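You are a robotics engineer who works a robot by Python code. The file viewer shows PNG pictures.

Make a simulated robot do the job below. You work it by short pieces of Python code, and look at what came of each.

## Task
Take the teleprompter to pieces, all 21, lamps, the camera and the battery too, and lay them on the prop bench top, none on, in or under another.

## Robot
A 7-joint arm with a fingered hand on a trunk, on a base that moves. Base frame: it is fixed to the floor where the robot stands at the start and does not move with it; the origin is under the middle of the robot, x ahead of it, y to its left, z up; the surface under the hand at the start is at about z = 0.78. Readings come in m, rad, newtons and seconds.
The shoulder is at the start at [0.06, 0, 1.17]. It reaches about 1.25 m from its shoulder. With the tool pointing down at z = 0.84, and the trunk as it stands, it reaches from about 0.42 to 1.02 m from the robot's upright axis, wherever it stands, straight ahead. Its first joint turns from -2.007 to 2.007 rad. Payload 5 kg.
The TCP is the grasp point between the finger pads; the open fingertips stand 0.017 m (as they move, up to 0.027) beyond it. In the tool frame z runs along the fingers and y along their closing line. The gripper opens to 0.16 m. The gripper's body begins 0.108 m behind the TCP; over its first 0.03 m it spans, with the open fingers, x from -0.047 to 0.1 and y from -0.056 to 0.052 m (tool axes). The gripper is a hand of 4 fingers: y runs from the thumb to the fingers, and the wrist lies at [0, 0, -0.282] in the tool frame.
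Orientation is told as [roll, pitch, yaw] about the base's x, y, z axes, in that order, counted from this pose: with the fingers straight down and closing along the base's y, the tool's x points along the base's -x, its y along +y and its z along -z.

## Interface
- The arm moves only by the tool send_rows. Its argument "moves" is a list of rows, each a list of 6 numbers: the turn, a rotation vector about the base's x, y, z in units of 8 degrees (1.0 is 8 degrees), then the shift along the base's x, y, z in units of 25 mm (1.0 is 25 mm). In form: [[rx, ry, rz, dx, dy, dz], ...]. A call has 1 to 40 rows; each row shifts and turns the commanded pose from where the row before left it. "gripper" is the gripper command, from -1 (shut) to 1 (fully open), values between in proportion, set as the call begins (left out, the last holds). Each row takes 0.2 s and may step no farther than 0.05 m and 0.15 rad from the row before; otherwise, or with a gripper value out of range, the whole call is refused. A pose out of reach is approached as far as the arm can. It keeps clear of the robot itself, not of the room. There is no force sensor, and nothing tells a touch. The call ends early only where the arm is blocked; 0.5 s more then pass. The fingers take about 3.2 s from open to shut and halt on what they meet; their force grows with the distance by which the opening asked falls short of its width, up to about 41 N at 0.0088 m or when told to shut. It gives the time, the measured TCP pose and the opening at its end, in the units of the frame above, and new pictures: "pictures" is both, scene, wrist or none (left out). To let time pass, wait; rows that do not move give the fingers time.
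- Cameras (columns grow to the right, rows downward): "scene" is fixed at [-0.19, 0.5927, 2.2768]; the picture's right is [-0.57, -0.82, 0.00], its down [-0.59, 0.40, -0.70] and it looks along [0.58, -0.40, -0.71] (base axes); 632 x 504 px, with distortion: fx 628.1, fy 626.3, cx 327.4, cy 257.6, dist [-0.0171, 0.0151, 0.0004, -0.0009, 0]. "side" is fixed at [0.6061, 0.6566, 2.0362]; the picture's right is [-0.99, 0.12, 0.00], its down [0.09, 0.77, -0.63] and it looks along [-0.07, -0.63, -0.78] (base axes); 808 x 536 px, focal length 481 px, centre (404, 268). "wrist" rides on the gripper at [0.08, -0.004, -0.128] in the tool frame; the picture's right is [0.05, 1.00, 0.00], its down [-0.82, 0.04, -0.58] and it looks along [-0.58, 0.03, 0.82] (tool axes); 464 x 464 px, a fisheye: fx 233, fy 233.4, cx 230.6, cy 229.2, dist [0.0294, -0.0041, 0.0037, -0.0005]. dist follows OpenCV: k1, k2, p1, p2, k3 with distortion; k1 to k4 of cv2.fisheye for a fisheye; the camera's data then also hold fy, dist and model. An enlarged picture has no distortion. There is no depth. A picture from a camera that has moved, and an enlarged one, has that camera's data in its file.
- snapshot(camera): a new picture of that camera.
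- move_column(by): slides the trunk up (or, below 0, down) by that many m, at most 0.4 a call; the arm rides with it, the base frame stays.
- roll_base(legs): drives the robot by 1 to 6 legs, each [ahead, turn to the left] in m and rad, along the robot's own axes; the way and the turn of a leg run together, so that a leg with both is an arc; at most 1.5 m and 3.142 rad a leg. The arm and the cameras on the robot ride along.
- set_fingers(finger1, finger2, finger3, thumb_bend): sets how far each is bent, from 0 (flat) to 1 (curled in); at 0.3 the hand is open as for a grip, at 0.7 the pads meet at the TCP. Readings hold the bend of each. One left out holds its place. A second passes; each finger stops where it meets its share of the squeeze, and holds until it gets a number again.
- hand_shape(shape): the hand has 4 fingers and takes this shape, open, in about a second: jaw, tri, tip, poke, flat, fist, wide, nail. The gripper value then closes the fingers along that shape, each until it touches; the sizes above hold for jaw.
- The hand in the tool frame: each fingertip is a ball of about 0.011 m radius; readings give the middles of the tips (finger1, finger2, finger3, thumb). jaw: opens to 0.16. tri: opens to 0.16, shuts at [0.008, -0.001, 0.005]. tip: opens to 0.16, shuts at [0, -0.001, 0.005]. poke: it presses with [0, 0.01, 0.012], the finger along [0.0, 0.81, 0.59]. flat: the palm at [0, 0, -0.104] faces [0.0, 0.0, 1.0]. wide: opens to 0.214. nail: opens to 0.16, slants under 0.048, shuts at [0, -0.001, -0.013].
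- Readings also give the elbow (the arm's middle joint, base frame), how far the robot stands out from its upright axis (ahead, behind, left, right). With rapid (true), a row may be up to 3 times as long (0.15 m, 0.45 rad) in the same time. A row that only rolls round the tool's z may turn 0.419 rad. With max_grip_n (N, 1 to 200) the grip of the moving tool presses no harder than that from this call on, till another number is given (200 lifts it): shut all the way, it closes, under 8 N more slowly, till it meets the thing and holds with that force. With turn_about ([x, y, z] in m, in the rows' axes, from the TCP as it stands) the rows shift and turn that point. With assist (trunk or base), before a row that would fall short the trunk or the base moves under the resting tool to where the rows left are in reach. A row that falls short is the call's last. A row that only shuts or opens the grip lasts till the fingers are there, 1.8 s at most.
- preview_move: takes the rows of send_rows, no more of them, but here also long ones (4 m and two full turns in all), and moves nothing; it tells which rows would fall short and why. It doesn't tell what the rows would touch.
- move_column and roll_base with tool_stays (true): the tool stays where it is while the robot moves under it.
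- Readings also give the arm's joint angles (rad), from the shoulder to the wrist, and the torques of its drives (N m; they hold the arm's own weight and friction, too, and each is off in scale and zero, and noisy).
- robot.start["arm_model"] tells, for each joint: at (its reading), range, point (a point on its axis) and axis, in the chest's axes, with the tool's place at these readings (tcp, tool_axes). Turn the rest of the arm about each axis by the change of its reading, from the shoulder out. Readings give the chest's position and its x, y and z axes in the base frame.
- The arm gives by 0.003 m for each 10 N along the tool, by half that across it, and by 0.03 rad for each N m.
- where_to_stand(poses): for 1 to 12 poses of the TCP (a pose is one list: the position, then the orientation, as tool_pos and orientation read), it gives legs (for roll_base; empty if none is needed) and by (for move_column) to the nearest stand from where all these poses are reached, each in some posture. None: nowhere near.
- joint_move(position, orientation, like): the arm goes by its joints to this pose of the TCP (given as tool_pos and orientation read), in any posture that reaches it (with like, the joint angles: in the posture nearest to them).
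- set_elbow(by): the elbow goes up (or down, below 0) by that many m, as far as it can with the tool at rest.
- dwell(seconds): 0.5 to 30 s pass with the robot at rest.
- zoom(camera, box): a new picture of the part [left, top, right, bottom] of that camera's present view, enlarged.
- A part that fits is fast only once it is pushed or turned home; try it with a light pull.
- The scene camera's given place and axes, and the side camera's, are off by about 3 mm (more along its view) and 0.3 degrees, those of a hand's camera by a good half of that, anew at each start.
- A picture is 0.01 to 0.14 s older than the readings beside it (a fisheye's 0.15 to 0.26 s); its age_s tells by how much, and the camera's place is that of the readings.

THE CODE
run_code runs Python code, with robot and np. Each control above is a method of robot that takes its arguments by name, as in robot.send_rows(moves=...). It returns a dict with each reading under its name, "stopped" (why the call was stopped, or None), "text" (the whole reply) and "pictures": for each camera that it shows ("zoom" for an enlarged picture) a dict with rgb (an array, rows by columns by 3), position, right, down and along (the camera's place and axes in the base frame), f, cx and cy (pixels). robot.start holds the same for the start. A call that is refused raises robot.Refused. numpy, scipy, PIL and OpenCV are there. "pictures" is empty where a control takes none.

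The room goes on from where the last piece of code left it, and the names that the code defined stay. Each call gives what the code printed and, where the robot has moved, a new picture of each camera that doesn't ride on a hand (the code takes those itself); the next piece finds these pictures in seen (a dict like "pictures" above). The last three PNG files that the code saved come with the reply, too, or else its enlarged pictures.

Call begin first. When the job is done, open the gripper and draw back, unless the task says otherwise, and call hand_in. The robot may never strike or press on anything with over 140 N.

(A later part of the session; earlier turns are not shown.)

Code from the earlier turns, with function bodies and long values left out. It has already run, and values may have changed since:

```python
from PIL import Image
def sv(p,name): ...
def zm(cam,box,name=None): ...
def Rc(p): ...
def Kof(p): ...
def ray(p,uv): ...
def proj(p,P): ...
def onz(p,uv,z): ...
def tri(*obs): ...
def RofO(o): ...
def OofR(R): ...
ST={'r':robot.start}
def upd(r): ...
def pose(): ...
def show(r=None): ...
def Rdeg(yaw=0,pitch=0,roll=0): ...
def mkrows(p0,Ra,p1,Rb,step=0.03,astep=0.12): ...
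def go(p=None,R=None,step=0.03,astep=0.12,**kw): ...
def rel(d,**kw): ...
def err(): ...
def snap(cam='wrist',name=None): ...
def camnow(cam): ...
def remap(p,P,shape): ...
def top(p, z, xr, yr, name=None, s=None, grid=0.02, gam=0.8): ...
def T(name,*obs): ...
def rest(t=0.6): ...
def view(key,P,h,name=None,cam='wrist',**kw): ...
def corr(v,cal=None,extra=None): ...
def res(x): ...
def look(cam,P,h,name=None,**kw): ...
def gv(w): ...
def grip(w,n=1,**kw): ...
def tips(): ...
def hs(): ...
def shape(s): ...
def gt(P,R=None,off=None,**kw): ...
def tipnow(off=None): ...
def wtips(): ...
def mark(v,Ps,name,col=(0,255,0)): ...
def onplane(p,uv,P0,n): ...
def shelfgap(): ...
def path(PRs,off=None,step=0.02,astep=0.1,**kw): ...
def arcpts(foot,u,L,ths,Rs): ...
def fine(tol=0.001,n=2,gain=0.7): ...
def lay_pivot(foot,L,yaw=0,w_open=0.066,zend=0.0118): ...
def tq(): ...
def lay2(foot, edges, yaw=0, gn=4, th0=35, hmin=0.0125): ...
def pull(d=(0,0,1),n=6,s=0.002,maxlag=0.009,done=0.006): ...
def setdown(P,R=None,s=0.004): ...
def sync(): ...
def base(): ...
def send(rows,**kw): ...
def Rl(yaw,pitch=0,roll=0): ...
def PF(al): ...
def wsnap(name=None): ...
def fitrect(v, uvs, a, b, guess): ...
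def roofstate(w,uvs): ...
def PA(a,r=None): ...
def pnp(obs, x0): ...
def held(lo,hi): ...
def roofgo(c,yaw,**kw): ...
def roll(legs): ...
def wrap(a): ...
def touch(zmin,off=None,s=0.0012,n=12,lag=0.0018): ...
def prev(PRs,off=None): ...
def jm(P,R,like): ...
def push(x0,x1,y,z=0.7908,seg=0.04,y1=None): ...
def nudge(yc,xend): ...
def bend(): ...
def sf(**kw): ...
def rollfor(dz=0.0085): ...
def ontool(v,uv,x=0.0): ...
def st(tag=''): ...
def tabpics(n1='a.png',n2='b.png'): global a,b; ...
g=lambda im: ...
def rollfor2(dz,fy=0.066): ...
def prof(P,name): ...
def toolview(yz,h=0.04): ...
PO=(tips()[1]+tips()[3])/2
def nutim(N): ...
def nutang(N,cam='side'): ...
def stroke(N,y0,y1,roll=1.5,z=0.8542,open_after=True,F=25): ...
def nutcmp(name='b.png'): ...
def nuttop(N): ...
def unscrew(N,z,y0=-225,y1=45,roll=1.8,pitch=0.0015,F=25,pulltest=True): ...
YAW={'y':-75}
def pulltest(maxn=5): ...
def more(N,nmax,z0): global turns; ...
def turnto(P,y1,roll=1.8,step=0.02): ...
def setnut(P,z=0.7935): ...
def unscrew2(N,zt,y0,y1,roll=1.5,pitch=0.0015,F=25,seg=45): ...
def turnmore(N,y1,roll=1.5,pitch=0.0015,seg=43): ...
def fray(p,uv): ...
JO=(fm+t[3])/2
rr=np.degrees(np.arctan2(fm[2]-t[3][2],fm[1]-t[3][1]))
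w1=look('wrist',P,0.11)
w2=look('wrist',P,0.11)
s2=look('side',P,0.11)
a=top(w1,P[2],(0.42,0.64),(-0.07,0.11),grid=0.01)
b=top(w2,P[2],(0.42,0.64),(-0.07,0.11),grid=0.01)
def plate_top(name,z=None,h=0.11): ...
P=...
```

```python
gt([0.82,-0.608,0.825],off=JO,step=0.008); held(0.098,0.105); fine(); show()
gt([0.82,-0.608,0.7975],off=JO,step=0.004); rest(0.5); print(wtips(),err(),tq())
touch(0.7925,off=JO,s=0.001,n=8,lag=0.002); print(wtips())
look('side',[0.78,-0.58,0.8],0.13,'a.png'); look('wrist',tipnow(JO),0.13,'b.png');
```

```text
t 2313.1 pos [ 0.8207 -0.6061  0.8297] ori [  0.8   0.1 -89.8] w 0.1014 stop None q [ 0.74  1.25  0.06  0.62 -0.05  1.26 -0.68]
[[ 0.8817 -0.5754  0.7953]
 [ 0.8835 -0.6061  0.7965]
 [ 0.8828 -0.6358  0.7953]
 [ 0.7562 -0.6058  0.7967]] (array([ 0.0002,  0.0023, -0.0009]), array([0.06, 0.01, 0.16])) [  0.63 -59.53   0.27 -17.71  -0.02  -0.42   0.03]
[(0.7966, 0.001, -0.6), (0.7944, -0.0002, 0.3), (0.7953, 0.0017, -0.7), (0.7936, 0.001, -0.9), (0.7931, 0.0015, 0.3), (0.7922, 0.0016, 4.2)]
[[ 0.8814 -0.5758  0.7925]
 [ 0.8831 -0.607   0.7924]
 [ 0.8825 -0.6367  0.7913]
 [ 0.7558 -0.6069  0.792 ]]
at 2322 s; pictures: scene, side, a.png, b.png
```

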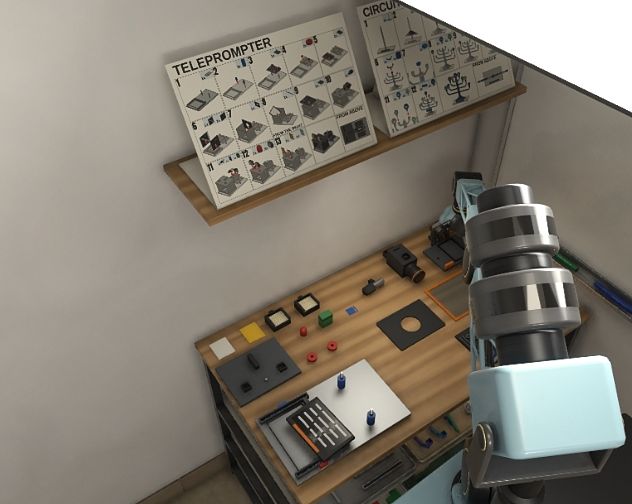

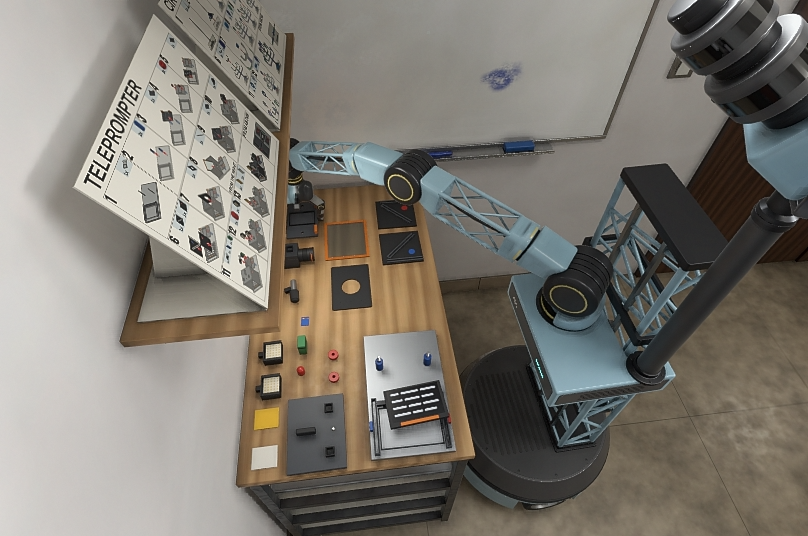

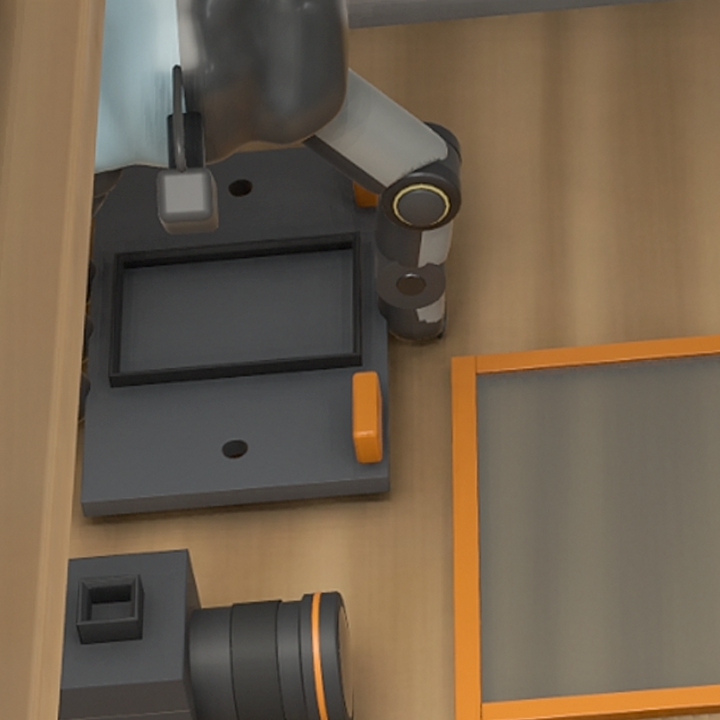

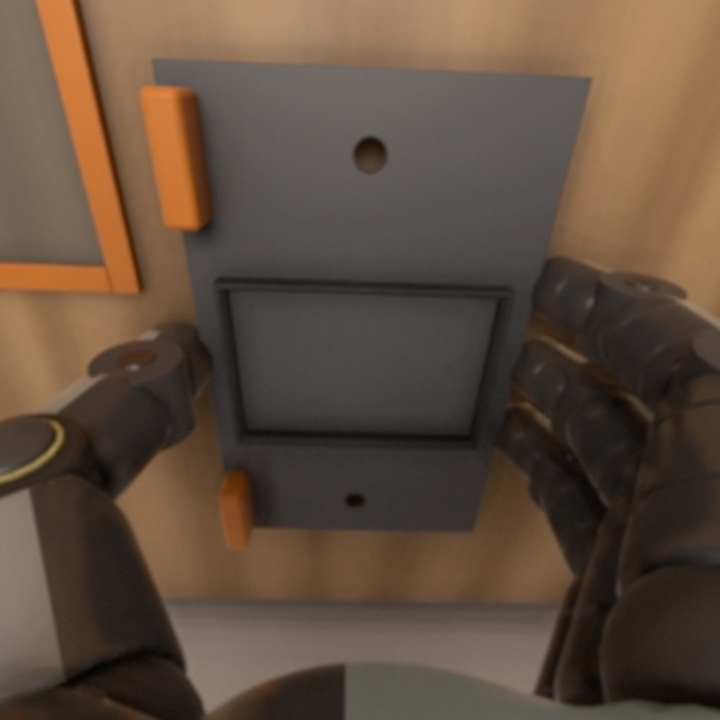

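```python
rel([0,0,0.0007]); rest(0.5)
for F in (10,4,1.5):
    send([[0]*6]*3,max_grip_n=F); rest(0.5); print(F,ST['r']['gripper_width'])
grip(0.111,n=3); rest(0.5); grip(0.119,n=3,max_grip_n=15); rest(0.6); print(ST['r']['gripper_width'])
rel([0,0,0.02],step=0.004); rest(0.5)
look('wrist',tipnow(JO)-[0,0,0.02],0.13,'b.png');
rel([-0.004,0.003,0.05],step=0.012); gt([0.72,-0.54,0.93],off=JO,step=0.02); rest(0.5)
w=look('wrist',[0.8,-0.58,0.786],0.2); top(w,0.786,(0.66,0.98),(-0.79,-0.45),'a.png');
```

```text
10 0.1026
4 0.1041
1.5 0.1043
0.1188
at 2337 s; pictures: scene, side, b.png, a.png
```

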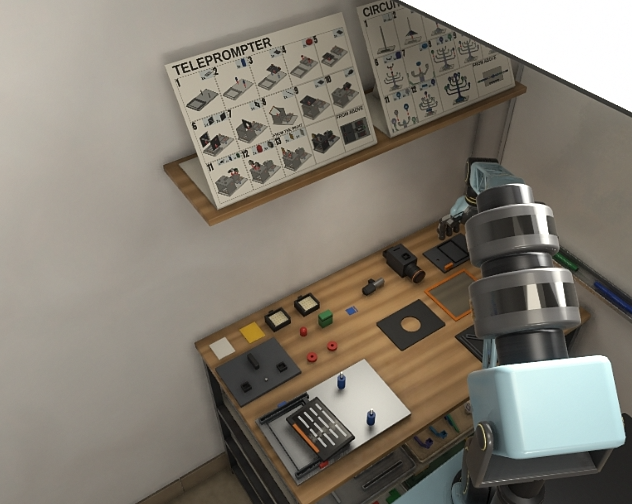

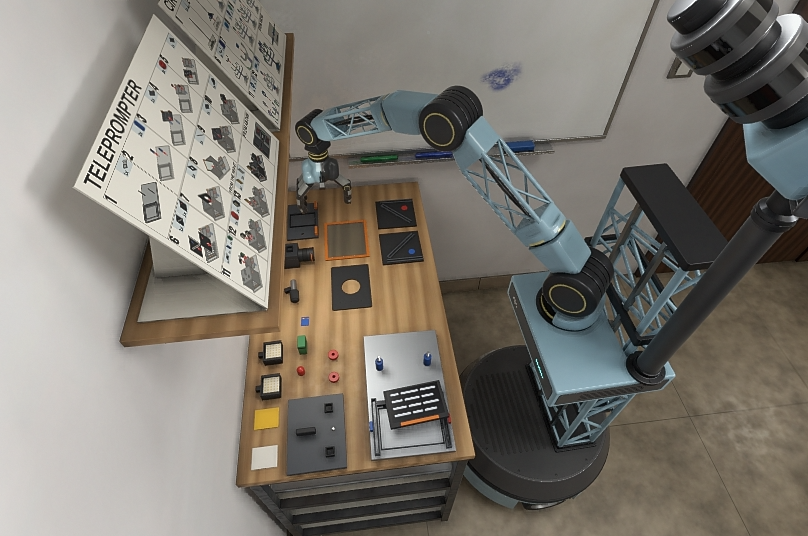

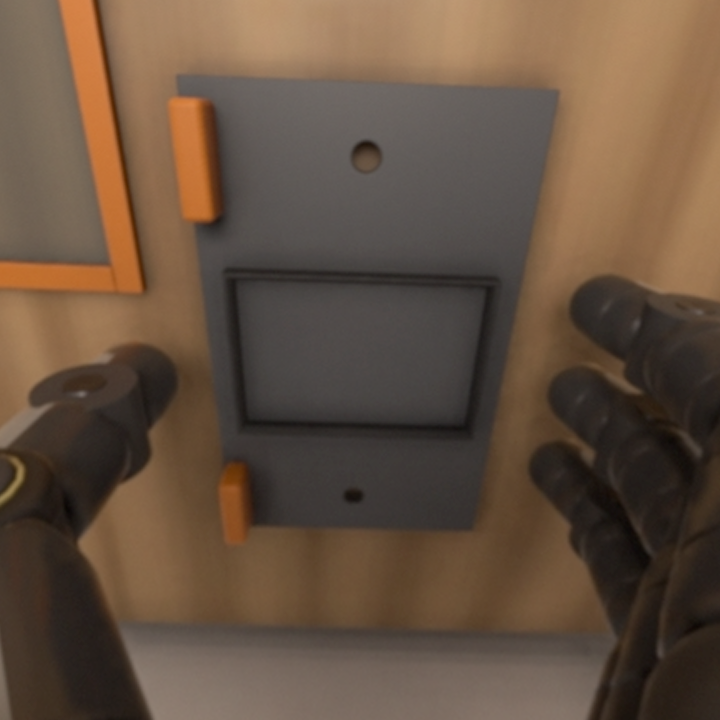

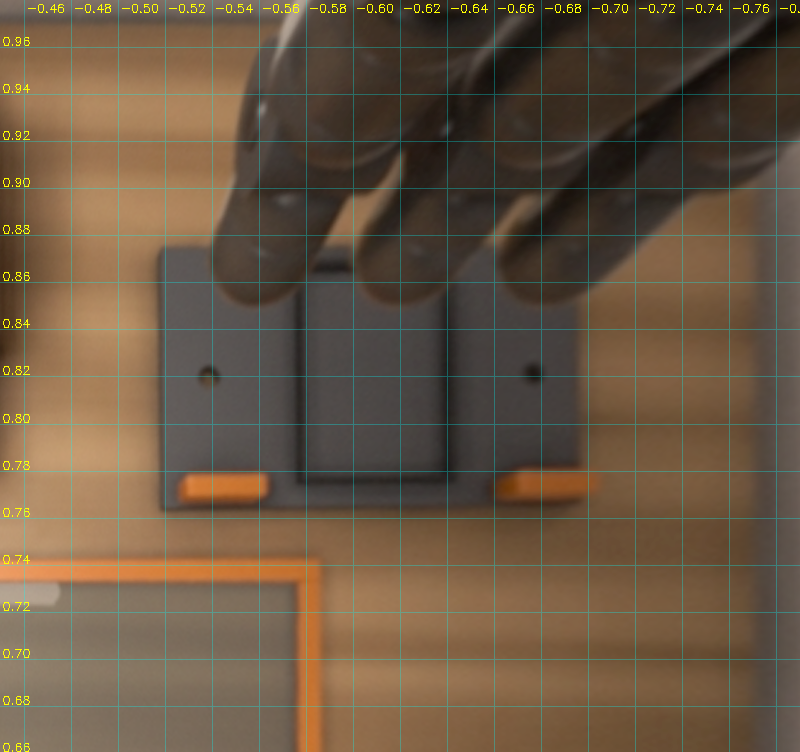

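```python
path([([0.68,-0.3,0.96],Rl(-45,0,0)),([0.66,0.05,0.96],Rl(0,0,0))],off=JO,step=0.03); grip(0.16,n=2); rest(0.5)
roll([[-0.13,0]]); rest(0.5); print(base(),ST['r']['elbow'])
go([0.53,0.09,0.93],Rl(0,0,0)); fine()
w=look('wrist',[0.52,0.1,0.82],0.2)
a=top(w,0.819,(0.40,0.64),(-0.02,0.24),grid=0.01)
go([0.53,-0.08,0.97]); rest(0.5)
s=look('side',[0.526,0.10,0.82],0.17)
b=top(s,0.819,(0.40,0.64),(-0.02,0.24),grid=0.01)
Image.fromarray(a).save('a.png'); Image.fromarray(b).save('b.png')
look('scene',[0.51,0.10,0.81],0.13,'c.png');
```

```text
None [-0.0976 -0.0166  0.036 ]
[-0.0977 -0.0166  0.036 ] [0.1877, -0.0675, 1.5358]
at 2349 s; pictures: scene, side, a.png, b.png, c.png
```

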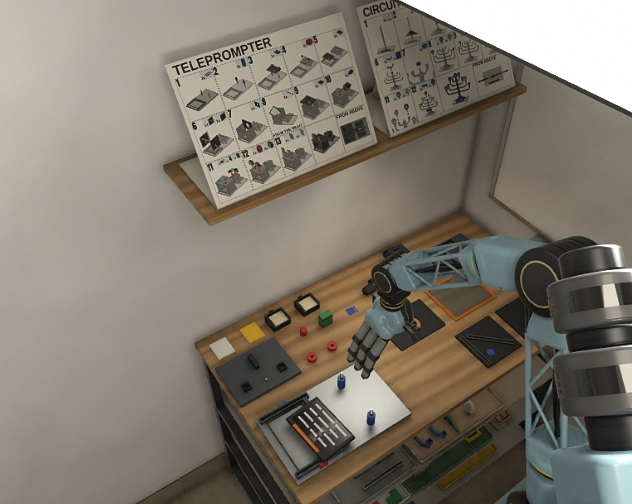

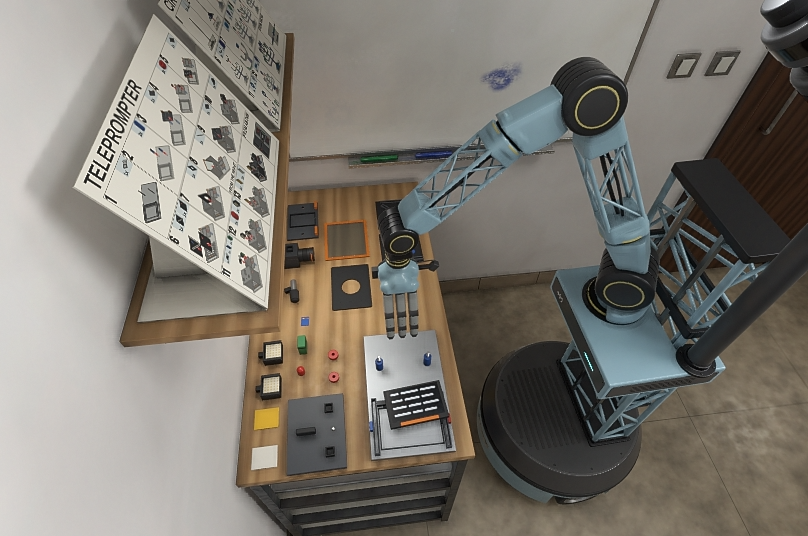

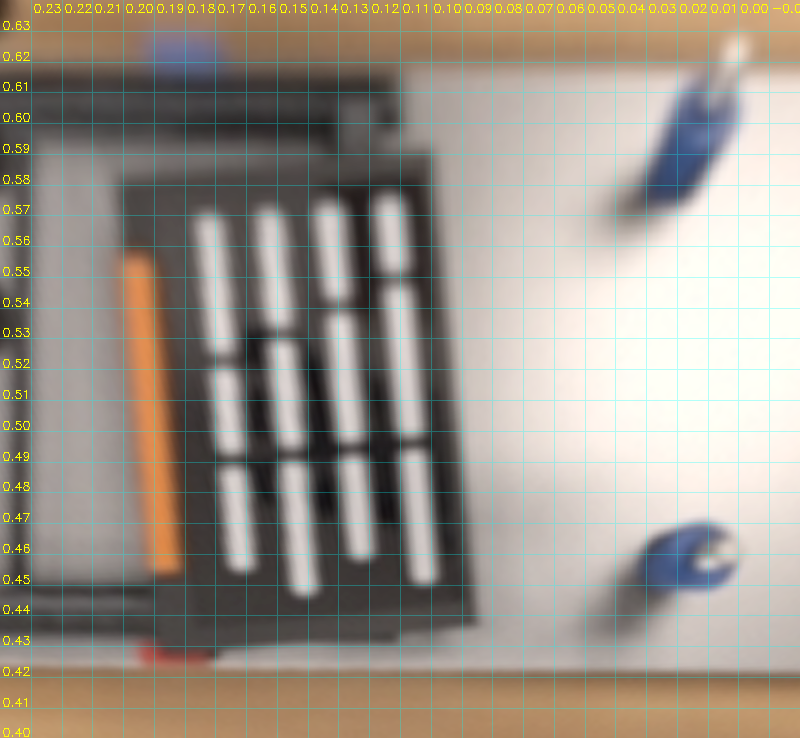

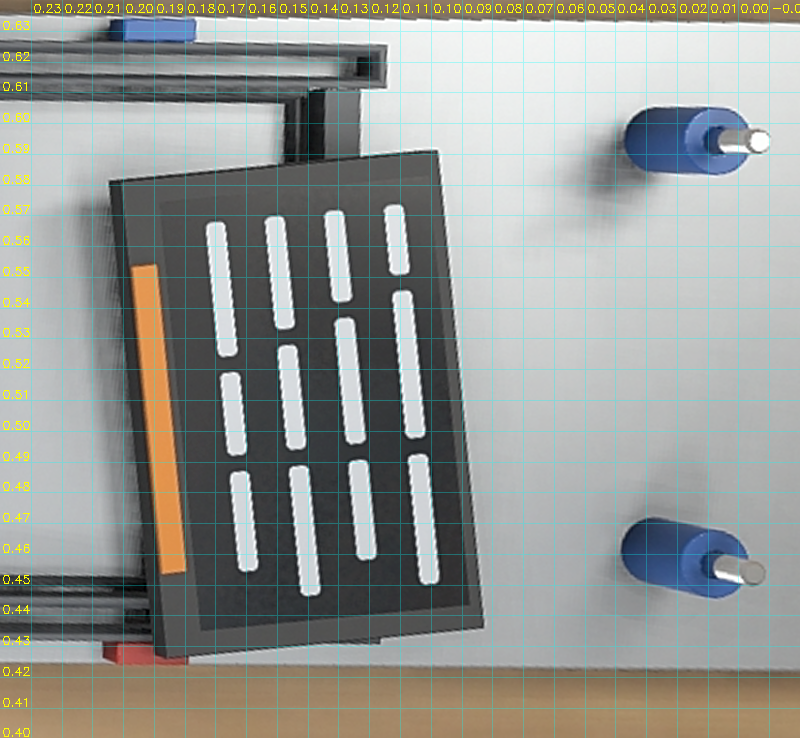

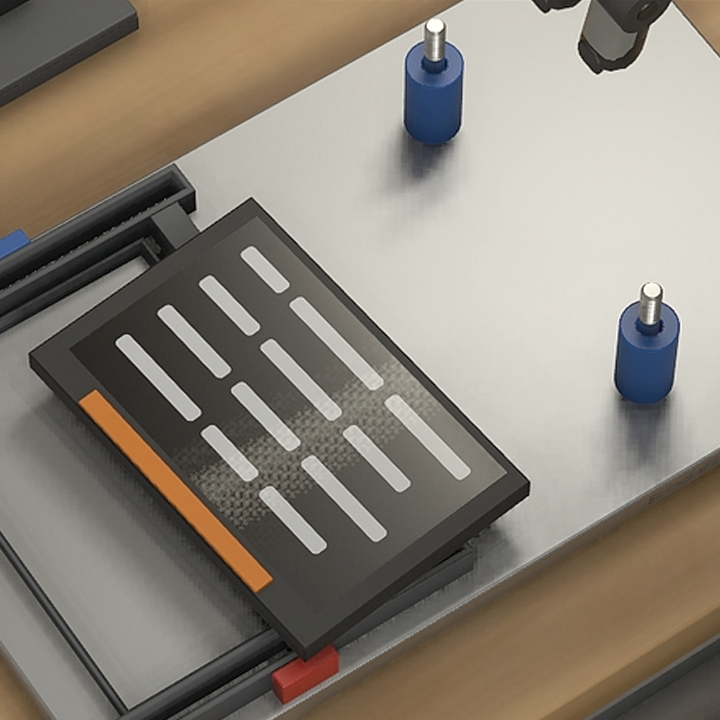

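```python
TC=np.array([0.5090,0.1432,0.8135]); RT=Rl(5.4,0,rr)
gt(TC+[0,0,0.12],RT,off=JO,step=0.025)
grip(0.116,n=3,max_grip_n=30); rest(0.6)
gt(TC+[0,0,0.028],RT,off=JO,step=0.015); fine(); print(wtips())
w=look('wrist',TC,0.11,'a.png'); top(w,0.820,(0.40,0.62),(0.05,0.24),'b.png',grid=0.01);
```

```text
[[0.4739 0.209  0.8391]
 [0.5032 0.2113 0.8401]
 [0.5331 0.2144 0.8401]
 [0.516  0.0732 0.8406]]
at 2356 s; pictures: scene, side, a.png, b.png
```

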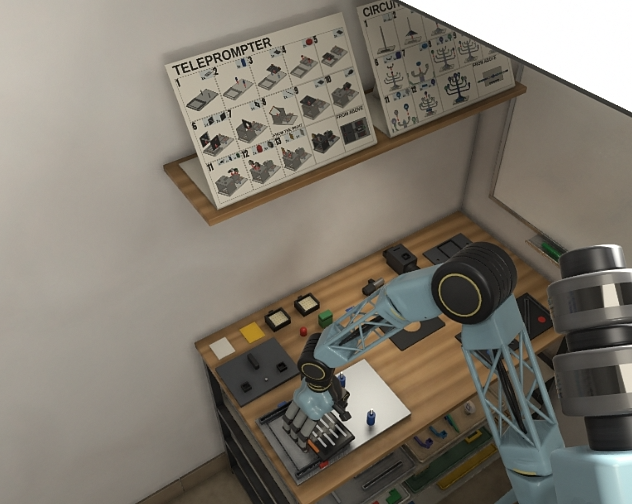

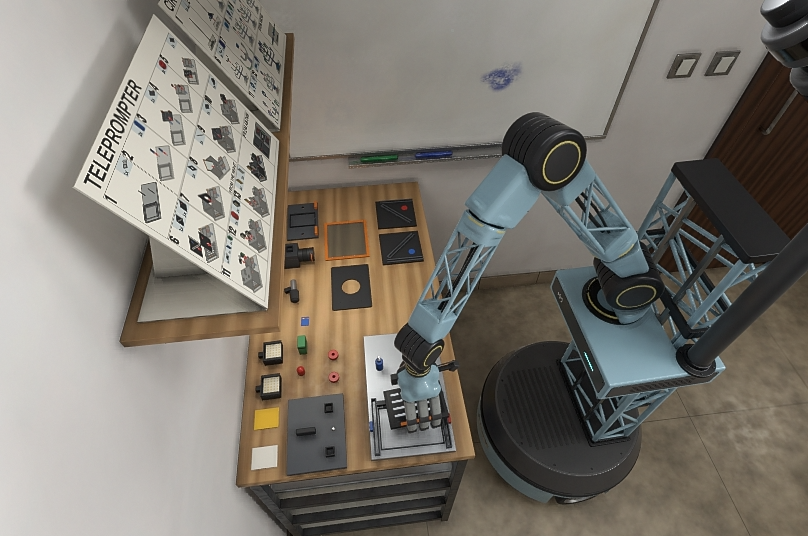

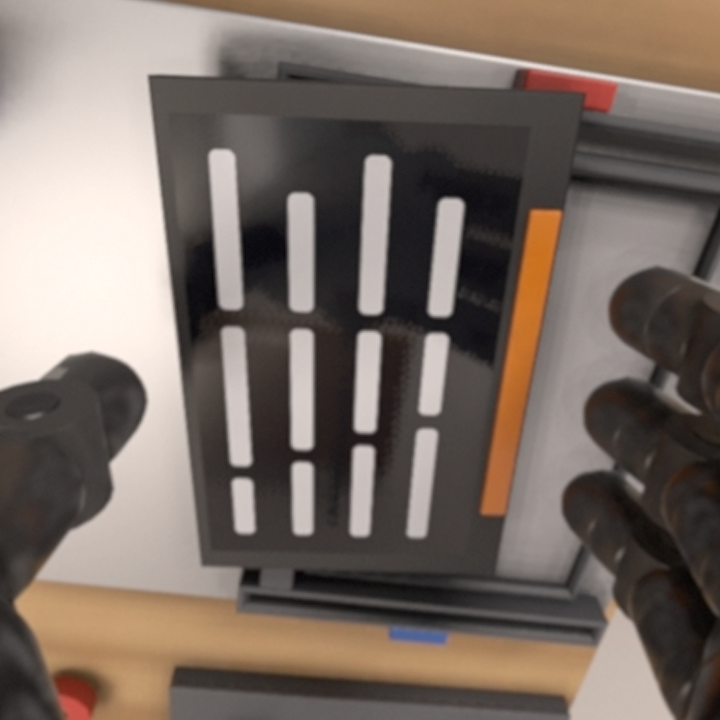

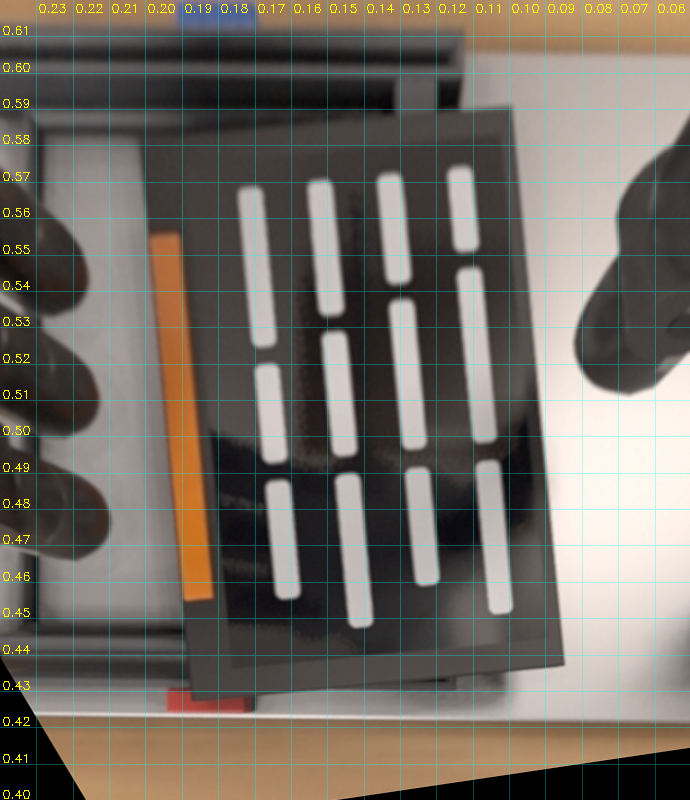

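```python
gt(TC+[0,0,0.003],off=JO,step=0.005); rest(0.5)
for i in range(4):
    dz=TC[2]-0.0005-wtips()[:,2].mean()
    if abs(dz)<0.0007: break
    rel([0,0,dz*0.8]); rest(0.5)
print(wtips(),err(),tq())
grip(0.105,n=2,max_grip_n=12); rest(0.5); grip(0.092,n=2); rest(0.8); print(wtips(),ST['r']['gripper_width'])
grip(0.086,n=2,max_grip_n=36); rest(0.8); print(wtips(),ST['r']['gripper_width'],err(),tq())
w0=look('wrist',tipnow(JO),0.11)
pull(n=7,s=0.002,maxlag=0.006,done=0.009)
print(wtips())
w1=look('wrist',tipnow(JO),0.11); Image.fromarray(np.hstack([w0['rgb'],w1['rgb']])).save('a.png'); look('scene',TC,0.11,'b.png');
```

```text
[[0.4739 0.2101 0.8116]
 [0.5032 0.2124 0.8126]
 [0.5331 0.2155 0.8126]
 [0.516  0.0743 0.8131]] (array([0.0004, 0.0014, 0.0007]), array([ 0.11, -0.05, -0.13])) [  0.76 -35.68   3.73 -10.03  -0.05  -0.45   0.01]
[[0.474  0.2021 0.8121]
 [0.5043 0.2051 0.8126]
 [0.5337 0.208  0.813 ]
 [0.5149 0.0831 0.8133]] 0.0986
[[0.474  0.2019 0.812 ]
 [0.5043 0.2049 0.8125]
 [0.5337 0.2078 0.8129]
 [0.5151 0.0848 0.813 ]] 0.0949 (array([0.0004, 0.0013, 0.0005]), array([-0.  , -0.12, -0.13])) [  1.   -36.06   4.   -10.01  -0.04  -0.42   0.01]
moved 0.0001 lag 0.0019 w 0.0949 [-36.5  -11.03]
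moved 0.0031 lag 0.0009 w 0.0949 [-36.3 -10.9]
moved 0.0058 lag 0.0002 w 0.0949 [-36.5  -10.91]
moved 0.0089 lag -0.0009 w 0.0949 [-36.04 -11.25]
moved 0.0101 lag -0.0001 w 0.0949 [-36.03 -10.85]
[[0.4746 0.2009 0.8222]
 [0.5049 0.2039 0.8228]
 [0.5343 0.2068 0.8231]
 [0.5156 0.0838 0.8229]]
at 2371 s; pictures: scene, side, a.png, b.png
```

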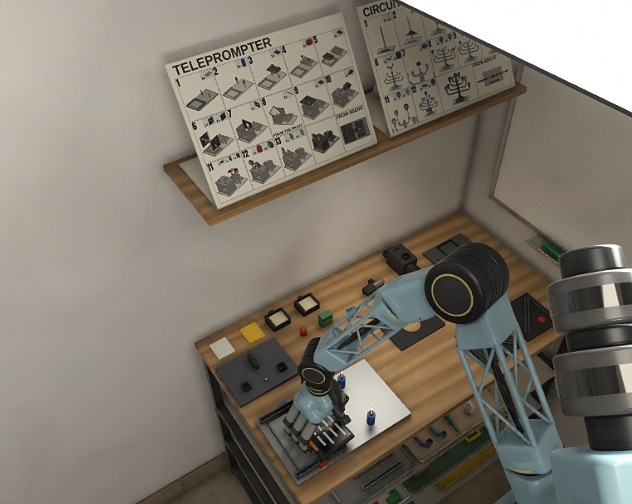

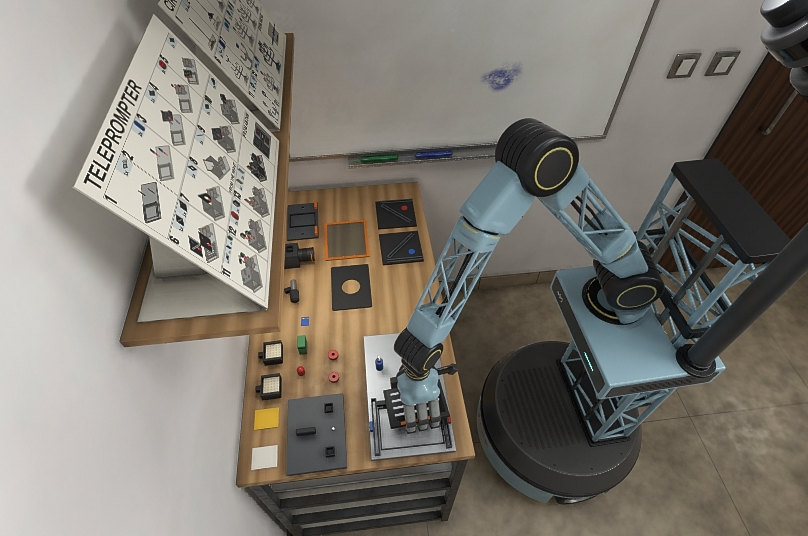

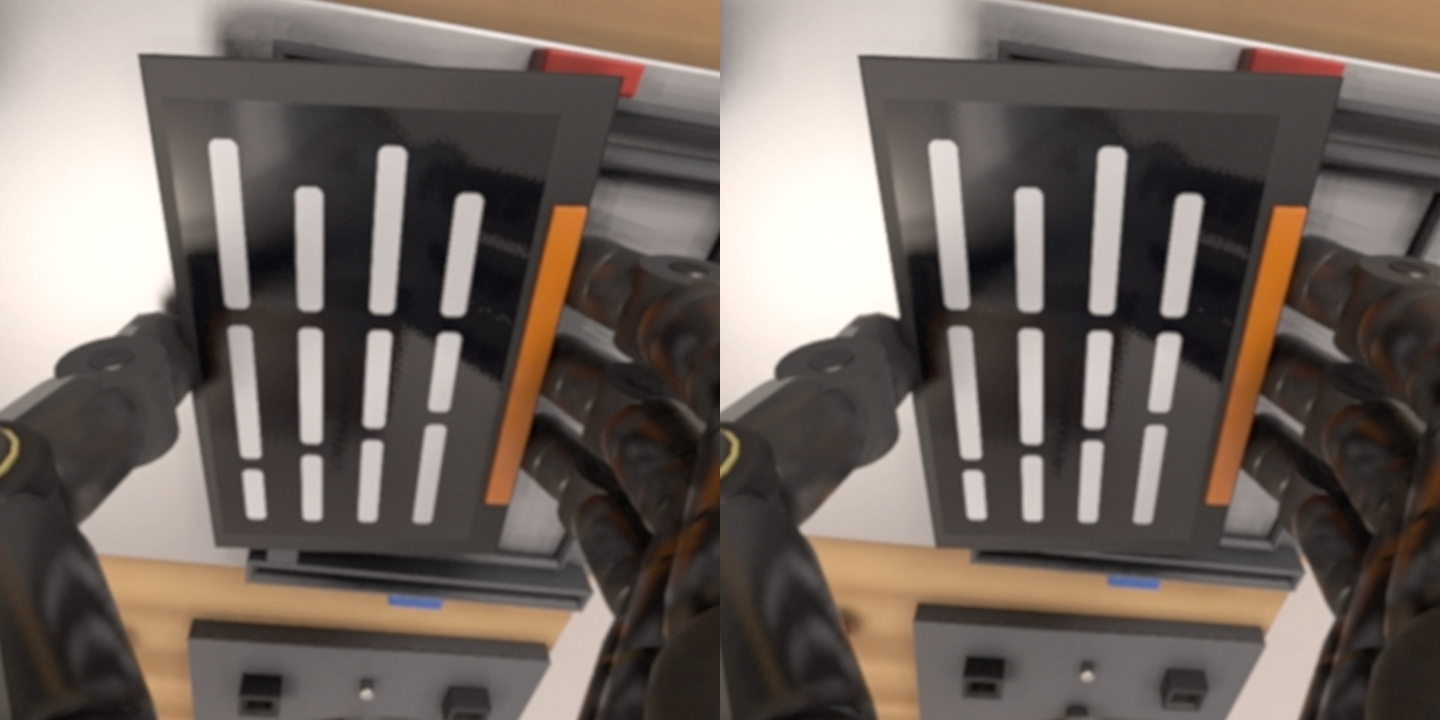

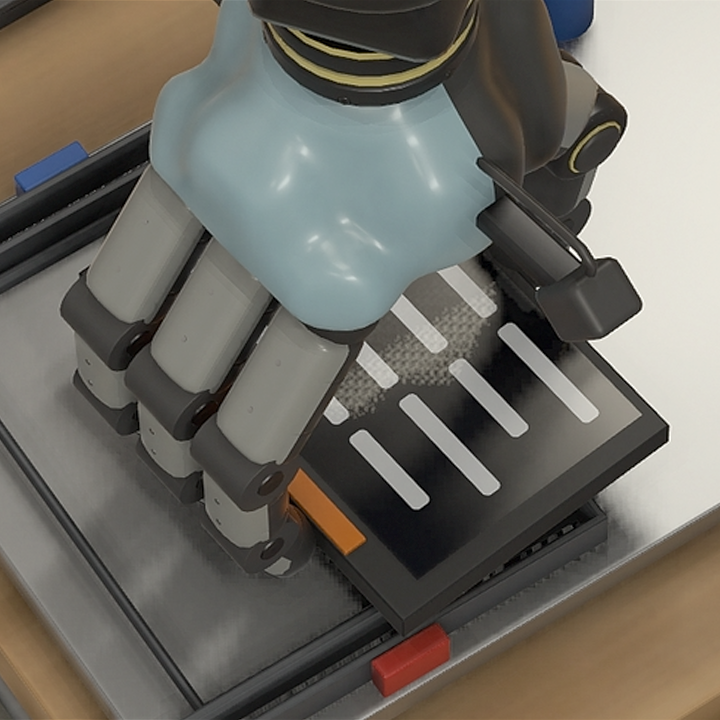

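```python
gt([0.515,0.14,0.878],Rl(2,0,rr),off=JO,step=0.005); rest(0.5); held(0.092,0.099); print(wtips(),ST['r']['gripper_width'])
w1=look('wrist',tipnow(JO),0.11); Image.fromarray(np.hstack([w0['rgb'],w1['rgb']])).save('a.png')
```

```text
[[0.4845 0.2009 0.8768]
 [0.5149 0.2022 0.8773]
 [0.5444 0.2034 0.8776]
 [0.5187 0.0817 0.8778]] 0.0949
at 2374 s; pictures: scene, side, a.png
```

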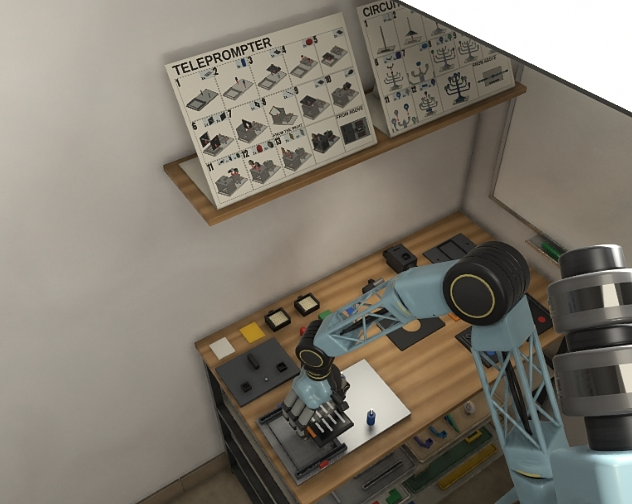

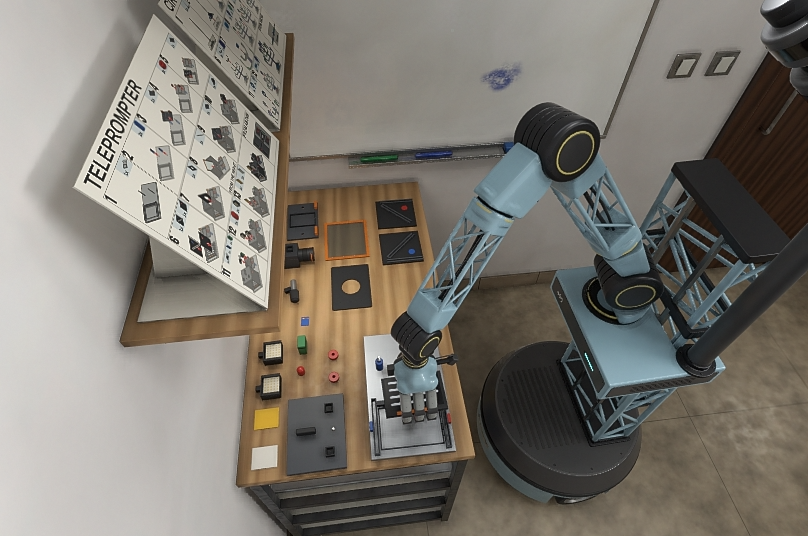

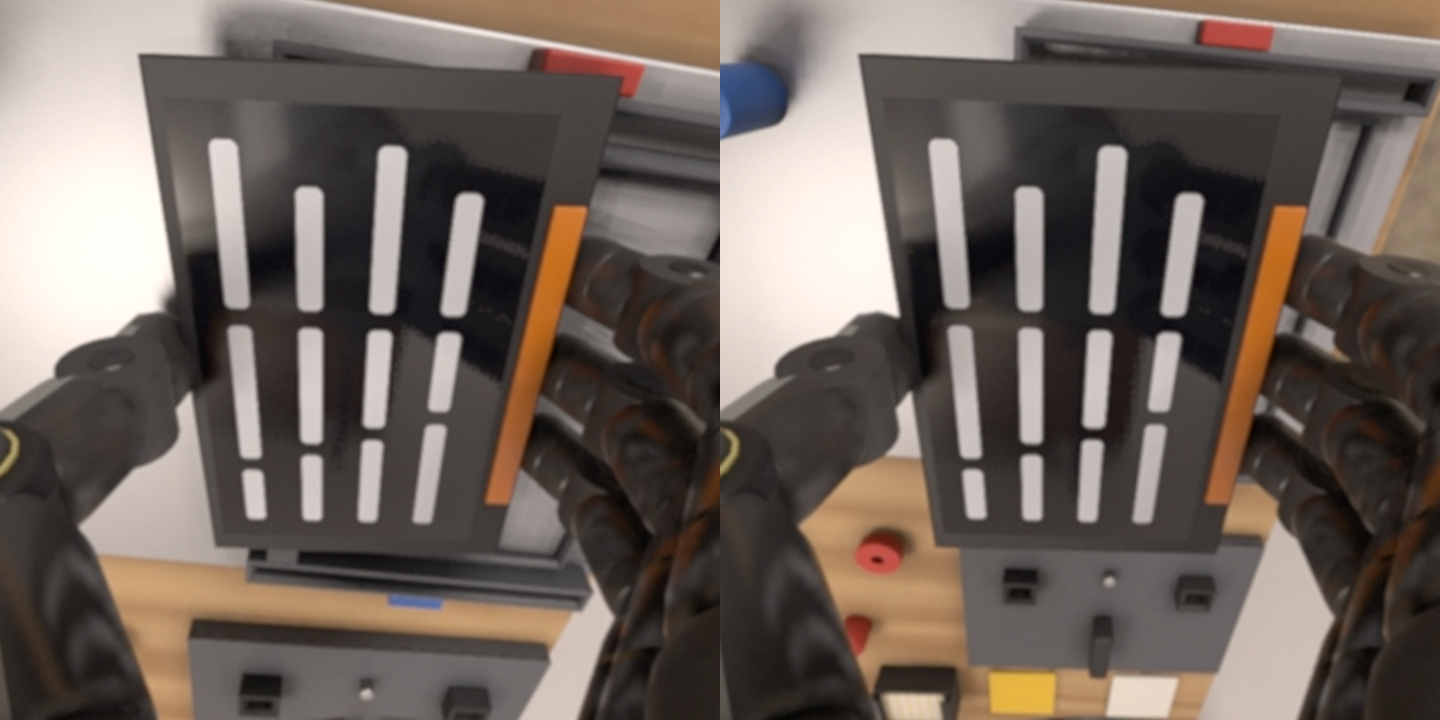

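```python
path([([0.524,0.08,0.878],Rl(0,0,rr)),([0.524,-0.10,0.878],Rl(0,0,rr))],off=JO,step=0.009); held(0.092,0.099)
gt([0.487,-0.20,0.85],off=JO,step=0.009); held(0.092,0.099)
gt([0.487,-0.235,0.815],off=JO,step=0.008); held(0.092,0.099); fine()
gt([0.487,-0.235,0.7965],off=JO,step=0.004); rest(0.5); print(wtips(),err(),tq())
touch(0.7928,off=JO,s=0.001,n=7,lag=0.002); print(wtips())
w1=look('wrist',tipnow(JO),0.11,'a.png'); look('side',tipnow(JO),0.14,'b.png');
```

```text
[[ 0.4564 -0.1717  0.7942]
 [ 0.4868 -0.1715  0.7947]
 [ 0.5164 -0.1713  0.795 ]
 [ 0.4863 -0.292   0.7948]] (array([-0.0007,  0.0029, -0.0015]), array([ 0.1 , -0.  , -0.06])) [  0.93 -38.06   4.35 -10.64  -0.03  -0.32   0.01]
[(0.7949, 0.0009, -0.7), (0.7927, -0.0003, -0.6)]
[[ 0.458  -0.1732  0.7919]
 [ 0.4884 -0.173   0.7924]
 [ 0.518  -0.1728  0.7927]
 [ 0.4879 -0.2935  0.7925]]
at 2392 s; pictures: scene, side, a.png, b.png
```

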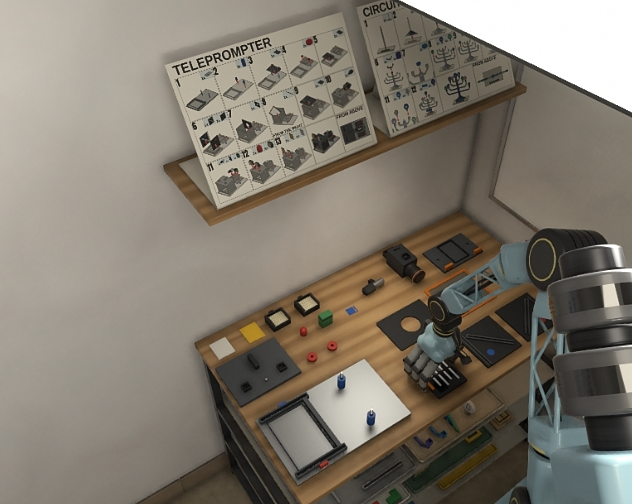

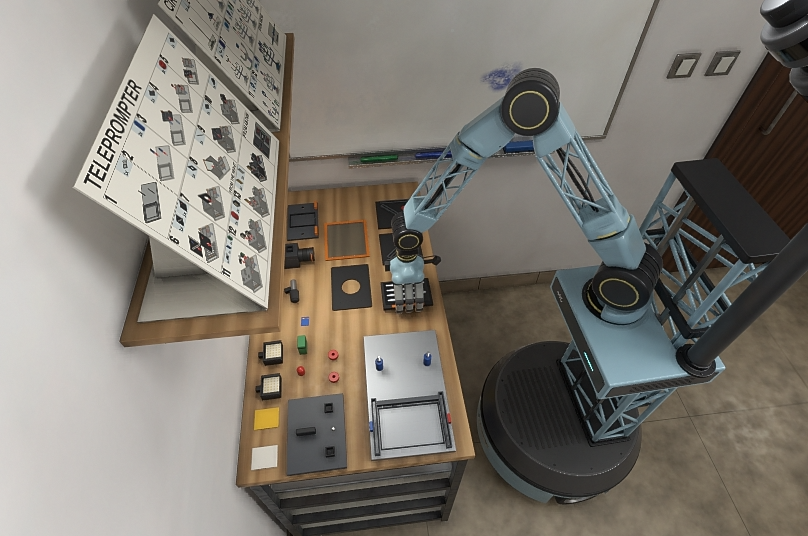

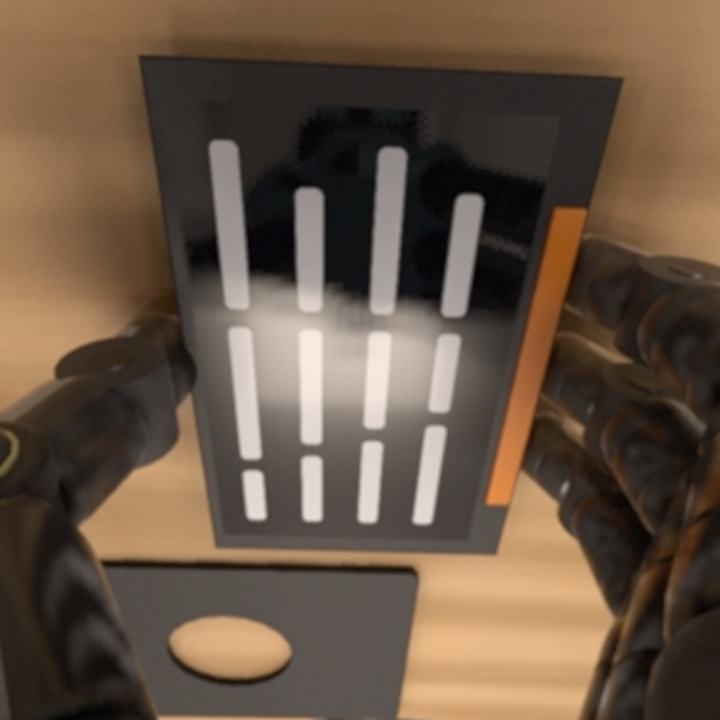

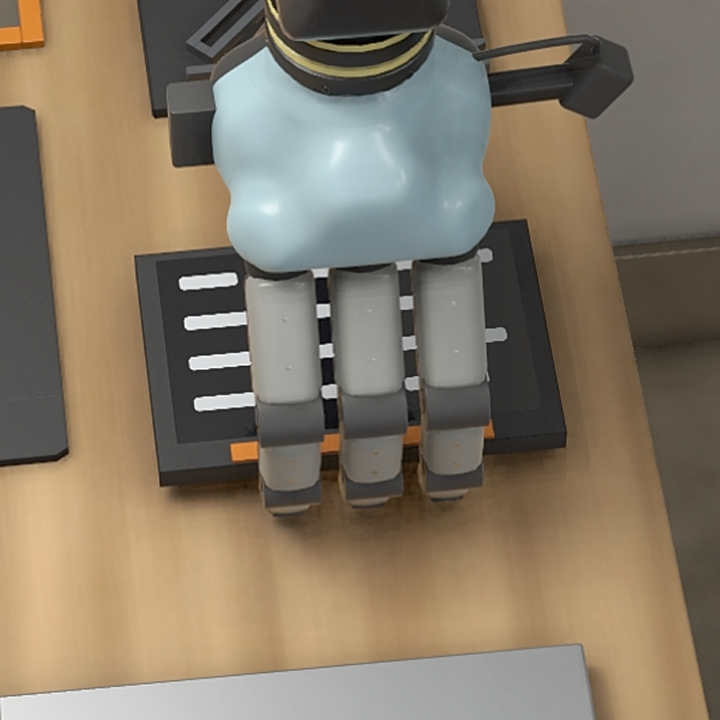

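```python
for F in (12,6,3,2,1.2):
    send([[0]*6]*3,max_grip_n=F); rest(0.6); print(F,ST['r']['gripper_width'])
w1=look('wrist',tipnow(JO),0.11,'a.png')
grip(0.104,n=3); rest(0.5); grip(0.116,n=3,max_grip_n=15); rest(0.6); print(ST['r']['gripper_width'])
rel([0,0,0.025],step=0.005); rel([0.03,0,0.10],step=0.02); rest(0.5)
w=look('wrist',[0.487,-0.235,0.79],0.2); top(w,0.792,(0.36,0.64),(-0.40,-0.07),'b.png');
```

```text
12 0.098
6 0.0986
3 0.0997
2 0.0999
1.2 0.0997
0.1153
at 2406 s; pictures: scene, side, a.png, b.png
```

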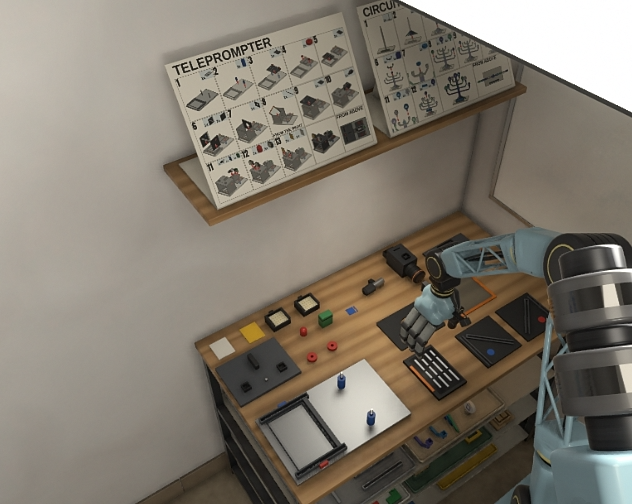

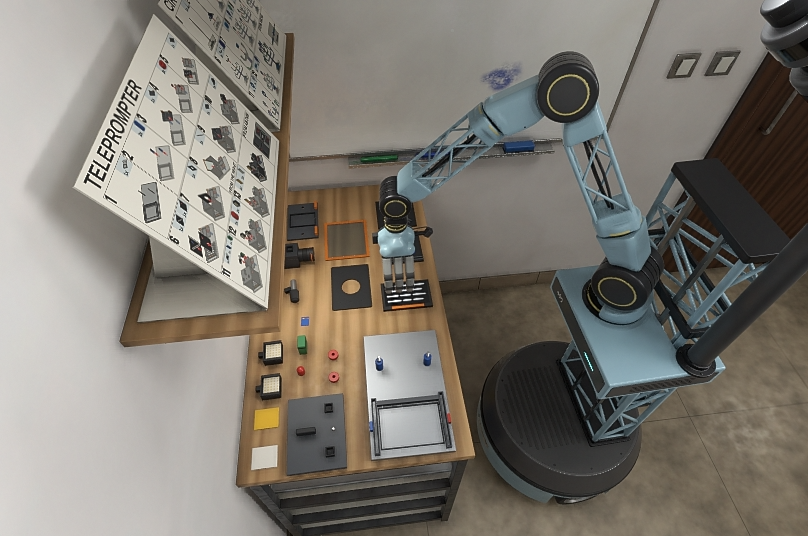

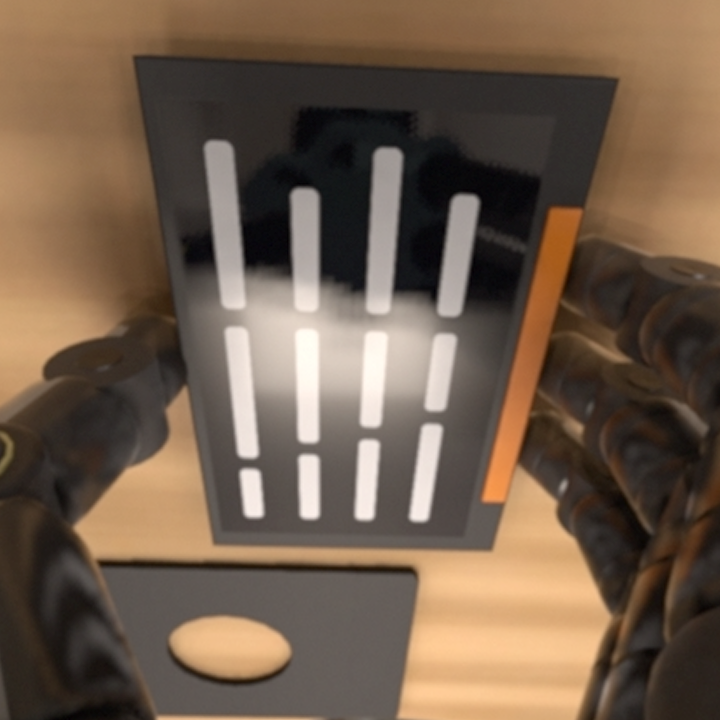

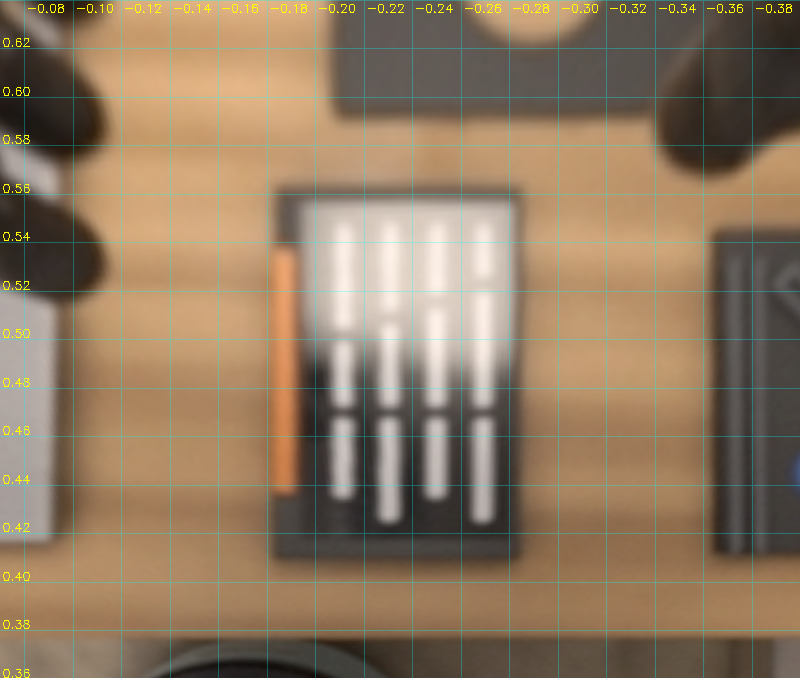

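```python
go([0.58,-0.10,0.97],Rl(0,0,0)); shape('tip'); YAW['y']=0; grip(0.04,n=3,max_grip_n=20); rest(0.8); print(tips(),PO)
S2=np.array([0.5944,0.0136]); S1=np.array([0.458,0.016])
turnto([0.60,-0.04,0.95],-90,roll=1.5); turnto([S2[0],S2[1],0.90],-180,roll=1.5); fine()
gt([S2[0],S2[1],0.872],off=PO,step=0.012); fine(); print(wtips())
w=look('wrist',[S2[0],S2[1],0.8335],0.05); top(w,0.8335,(S2[0]-0.04,S2[0]+0.04),(S2[1]-0.04,S2[1]+0.04),'a.png',grid=0.01);
```

```text
[[ 0.0292  0.1239 -0.0142]
 [ 0.0003  0.0312  0.006 ]
 [-0.0298  0.1247 -0.015 ]
 [ 0.0004 -0.0331  0.0047]] [-0.0001  0.      0.0053]
[[ 0.6232 -0.1099  0.8947]
 [ 0.5944 -0.0177  0.8721]
 [ 0.5642 -0.1106  0.8956]
 [ 0.5946  0.0466  0.8717]]
at 2423 s; pictures: scene, side, a.png
```

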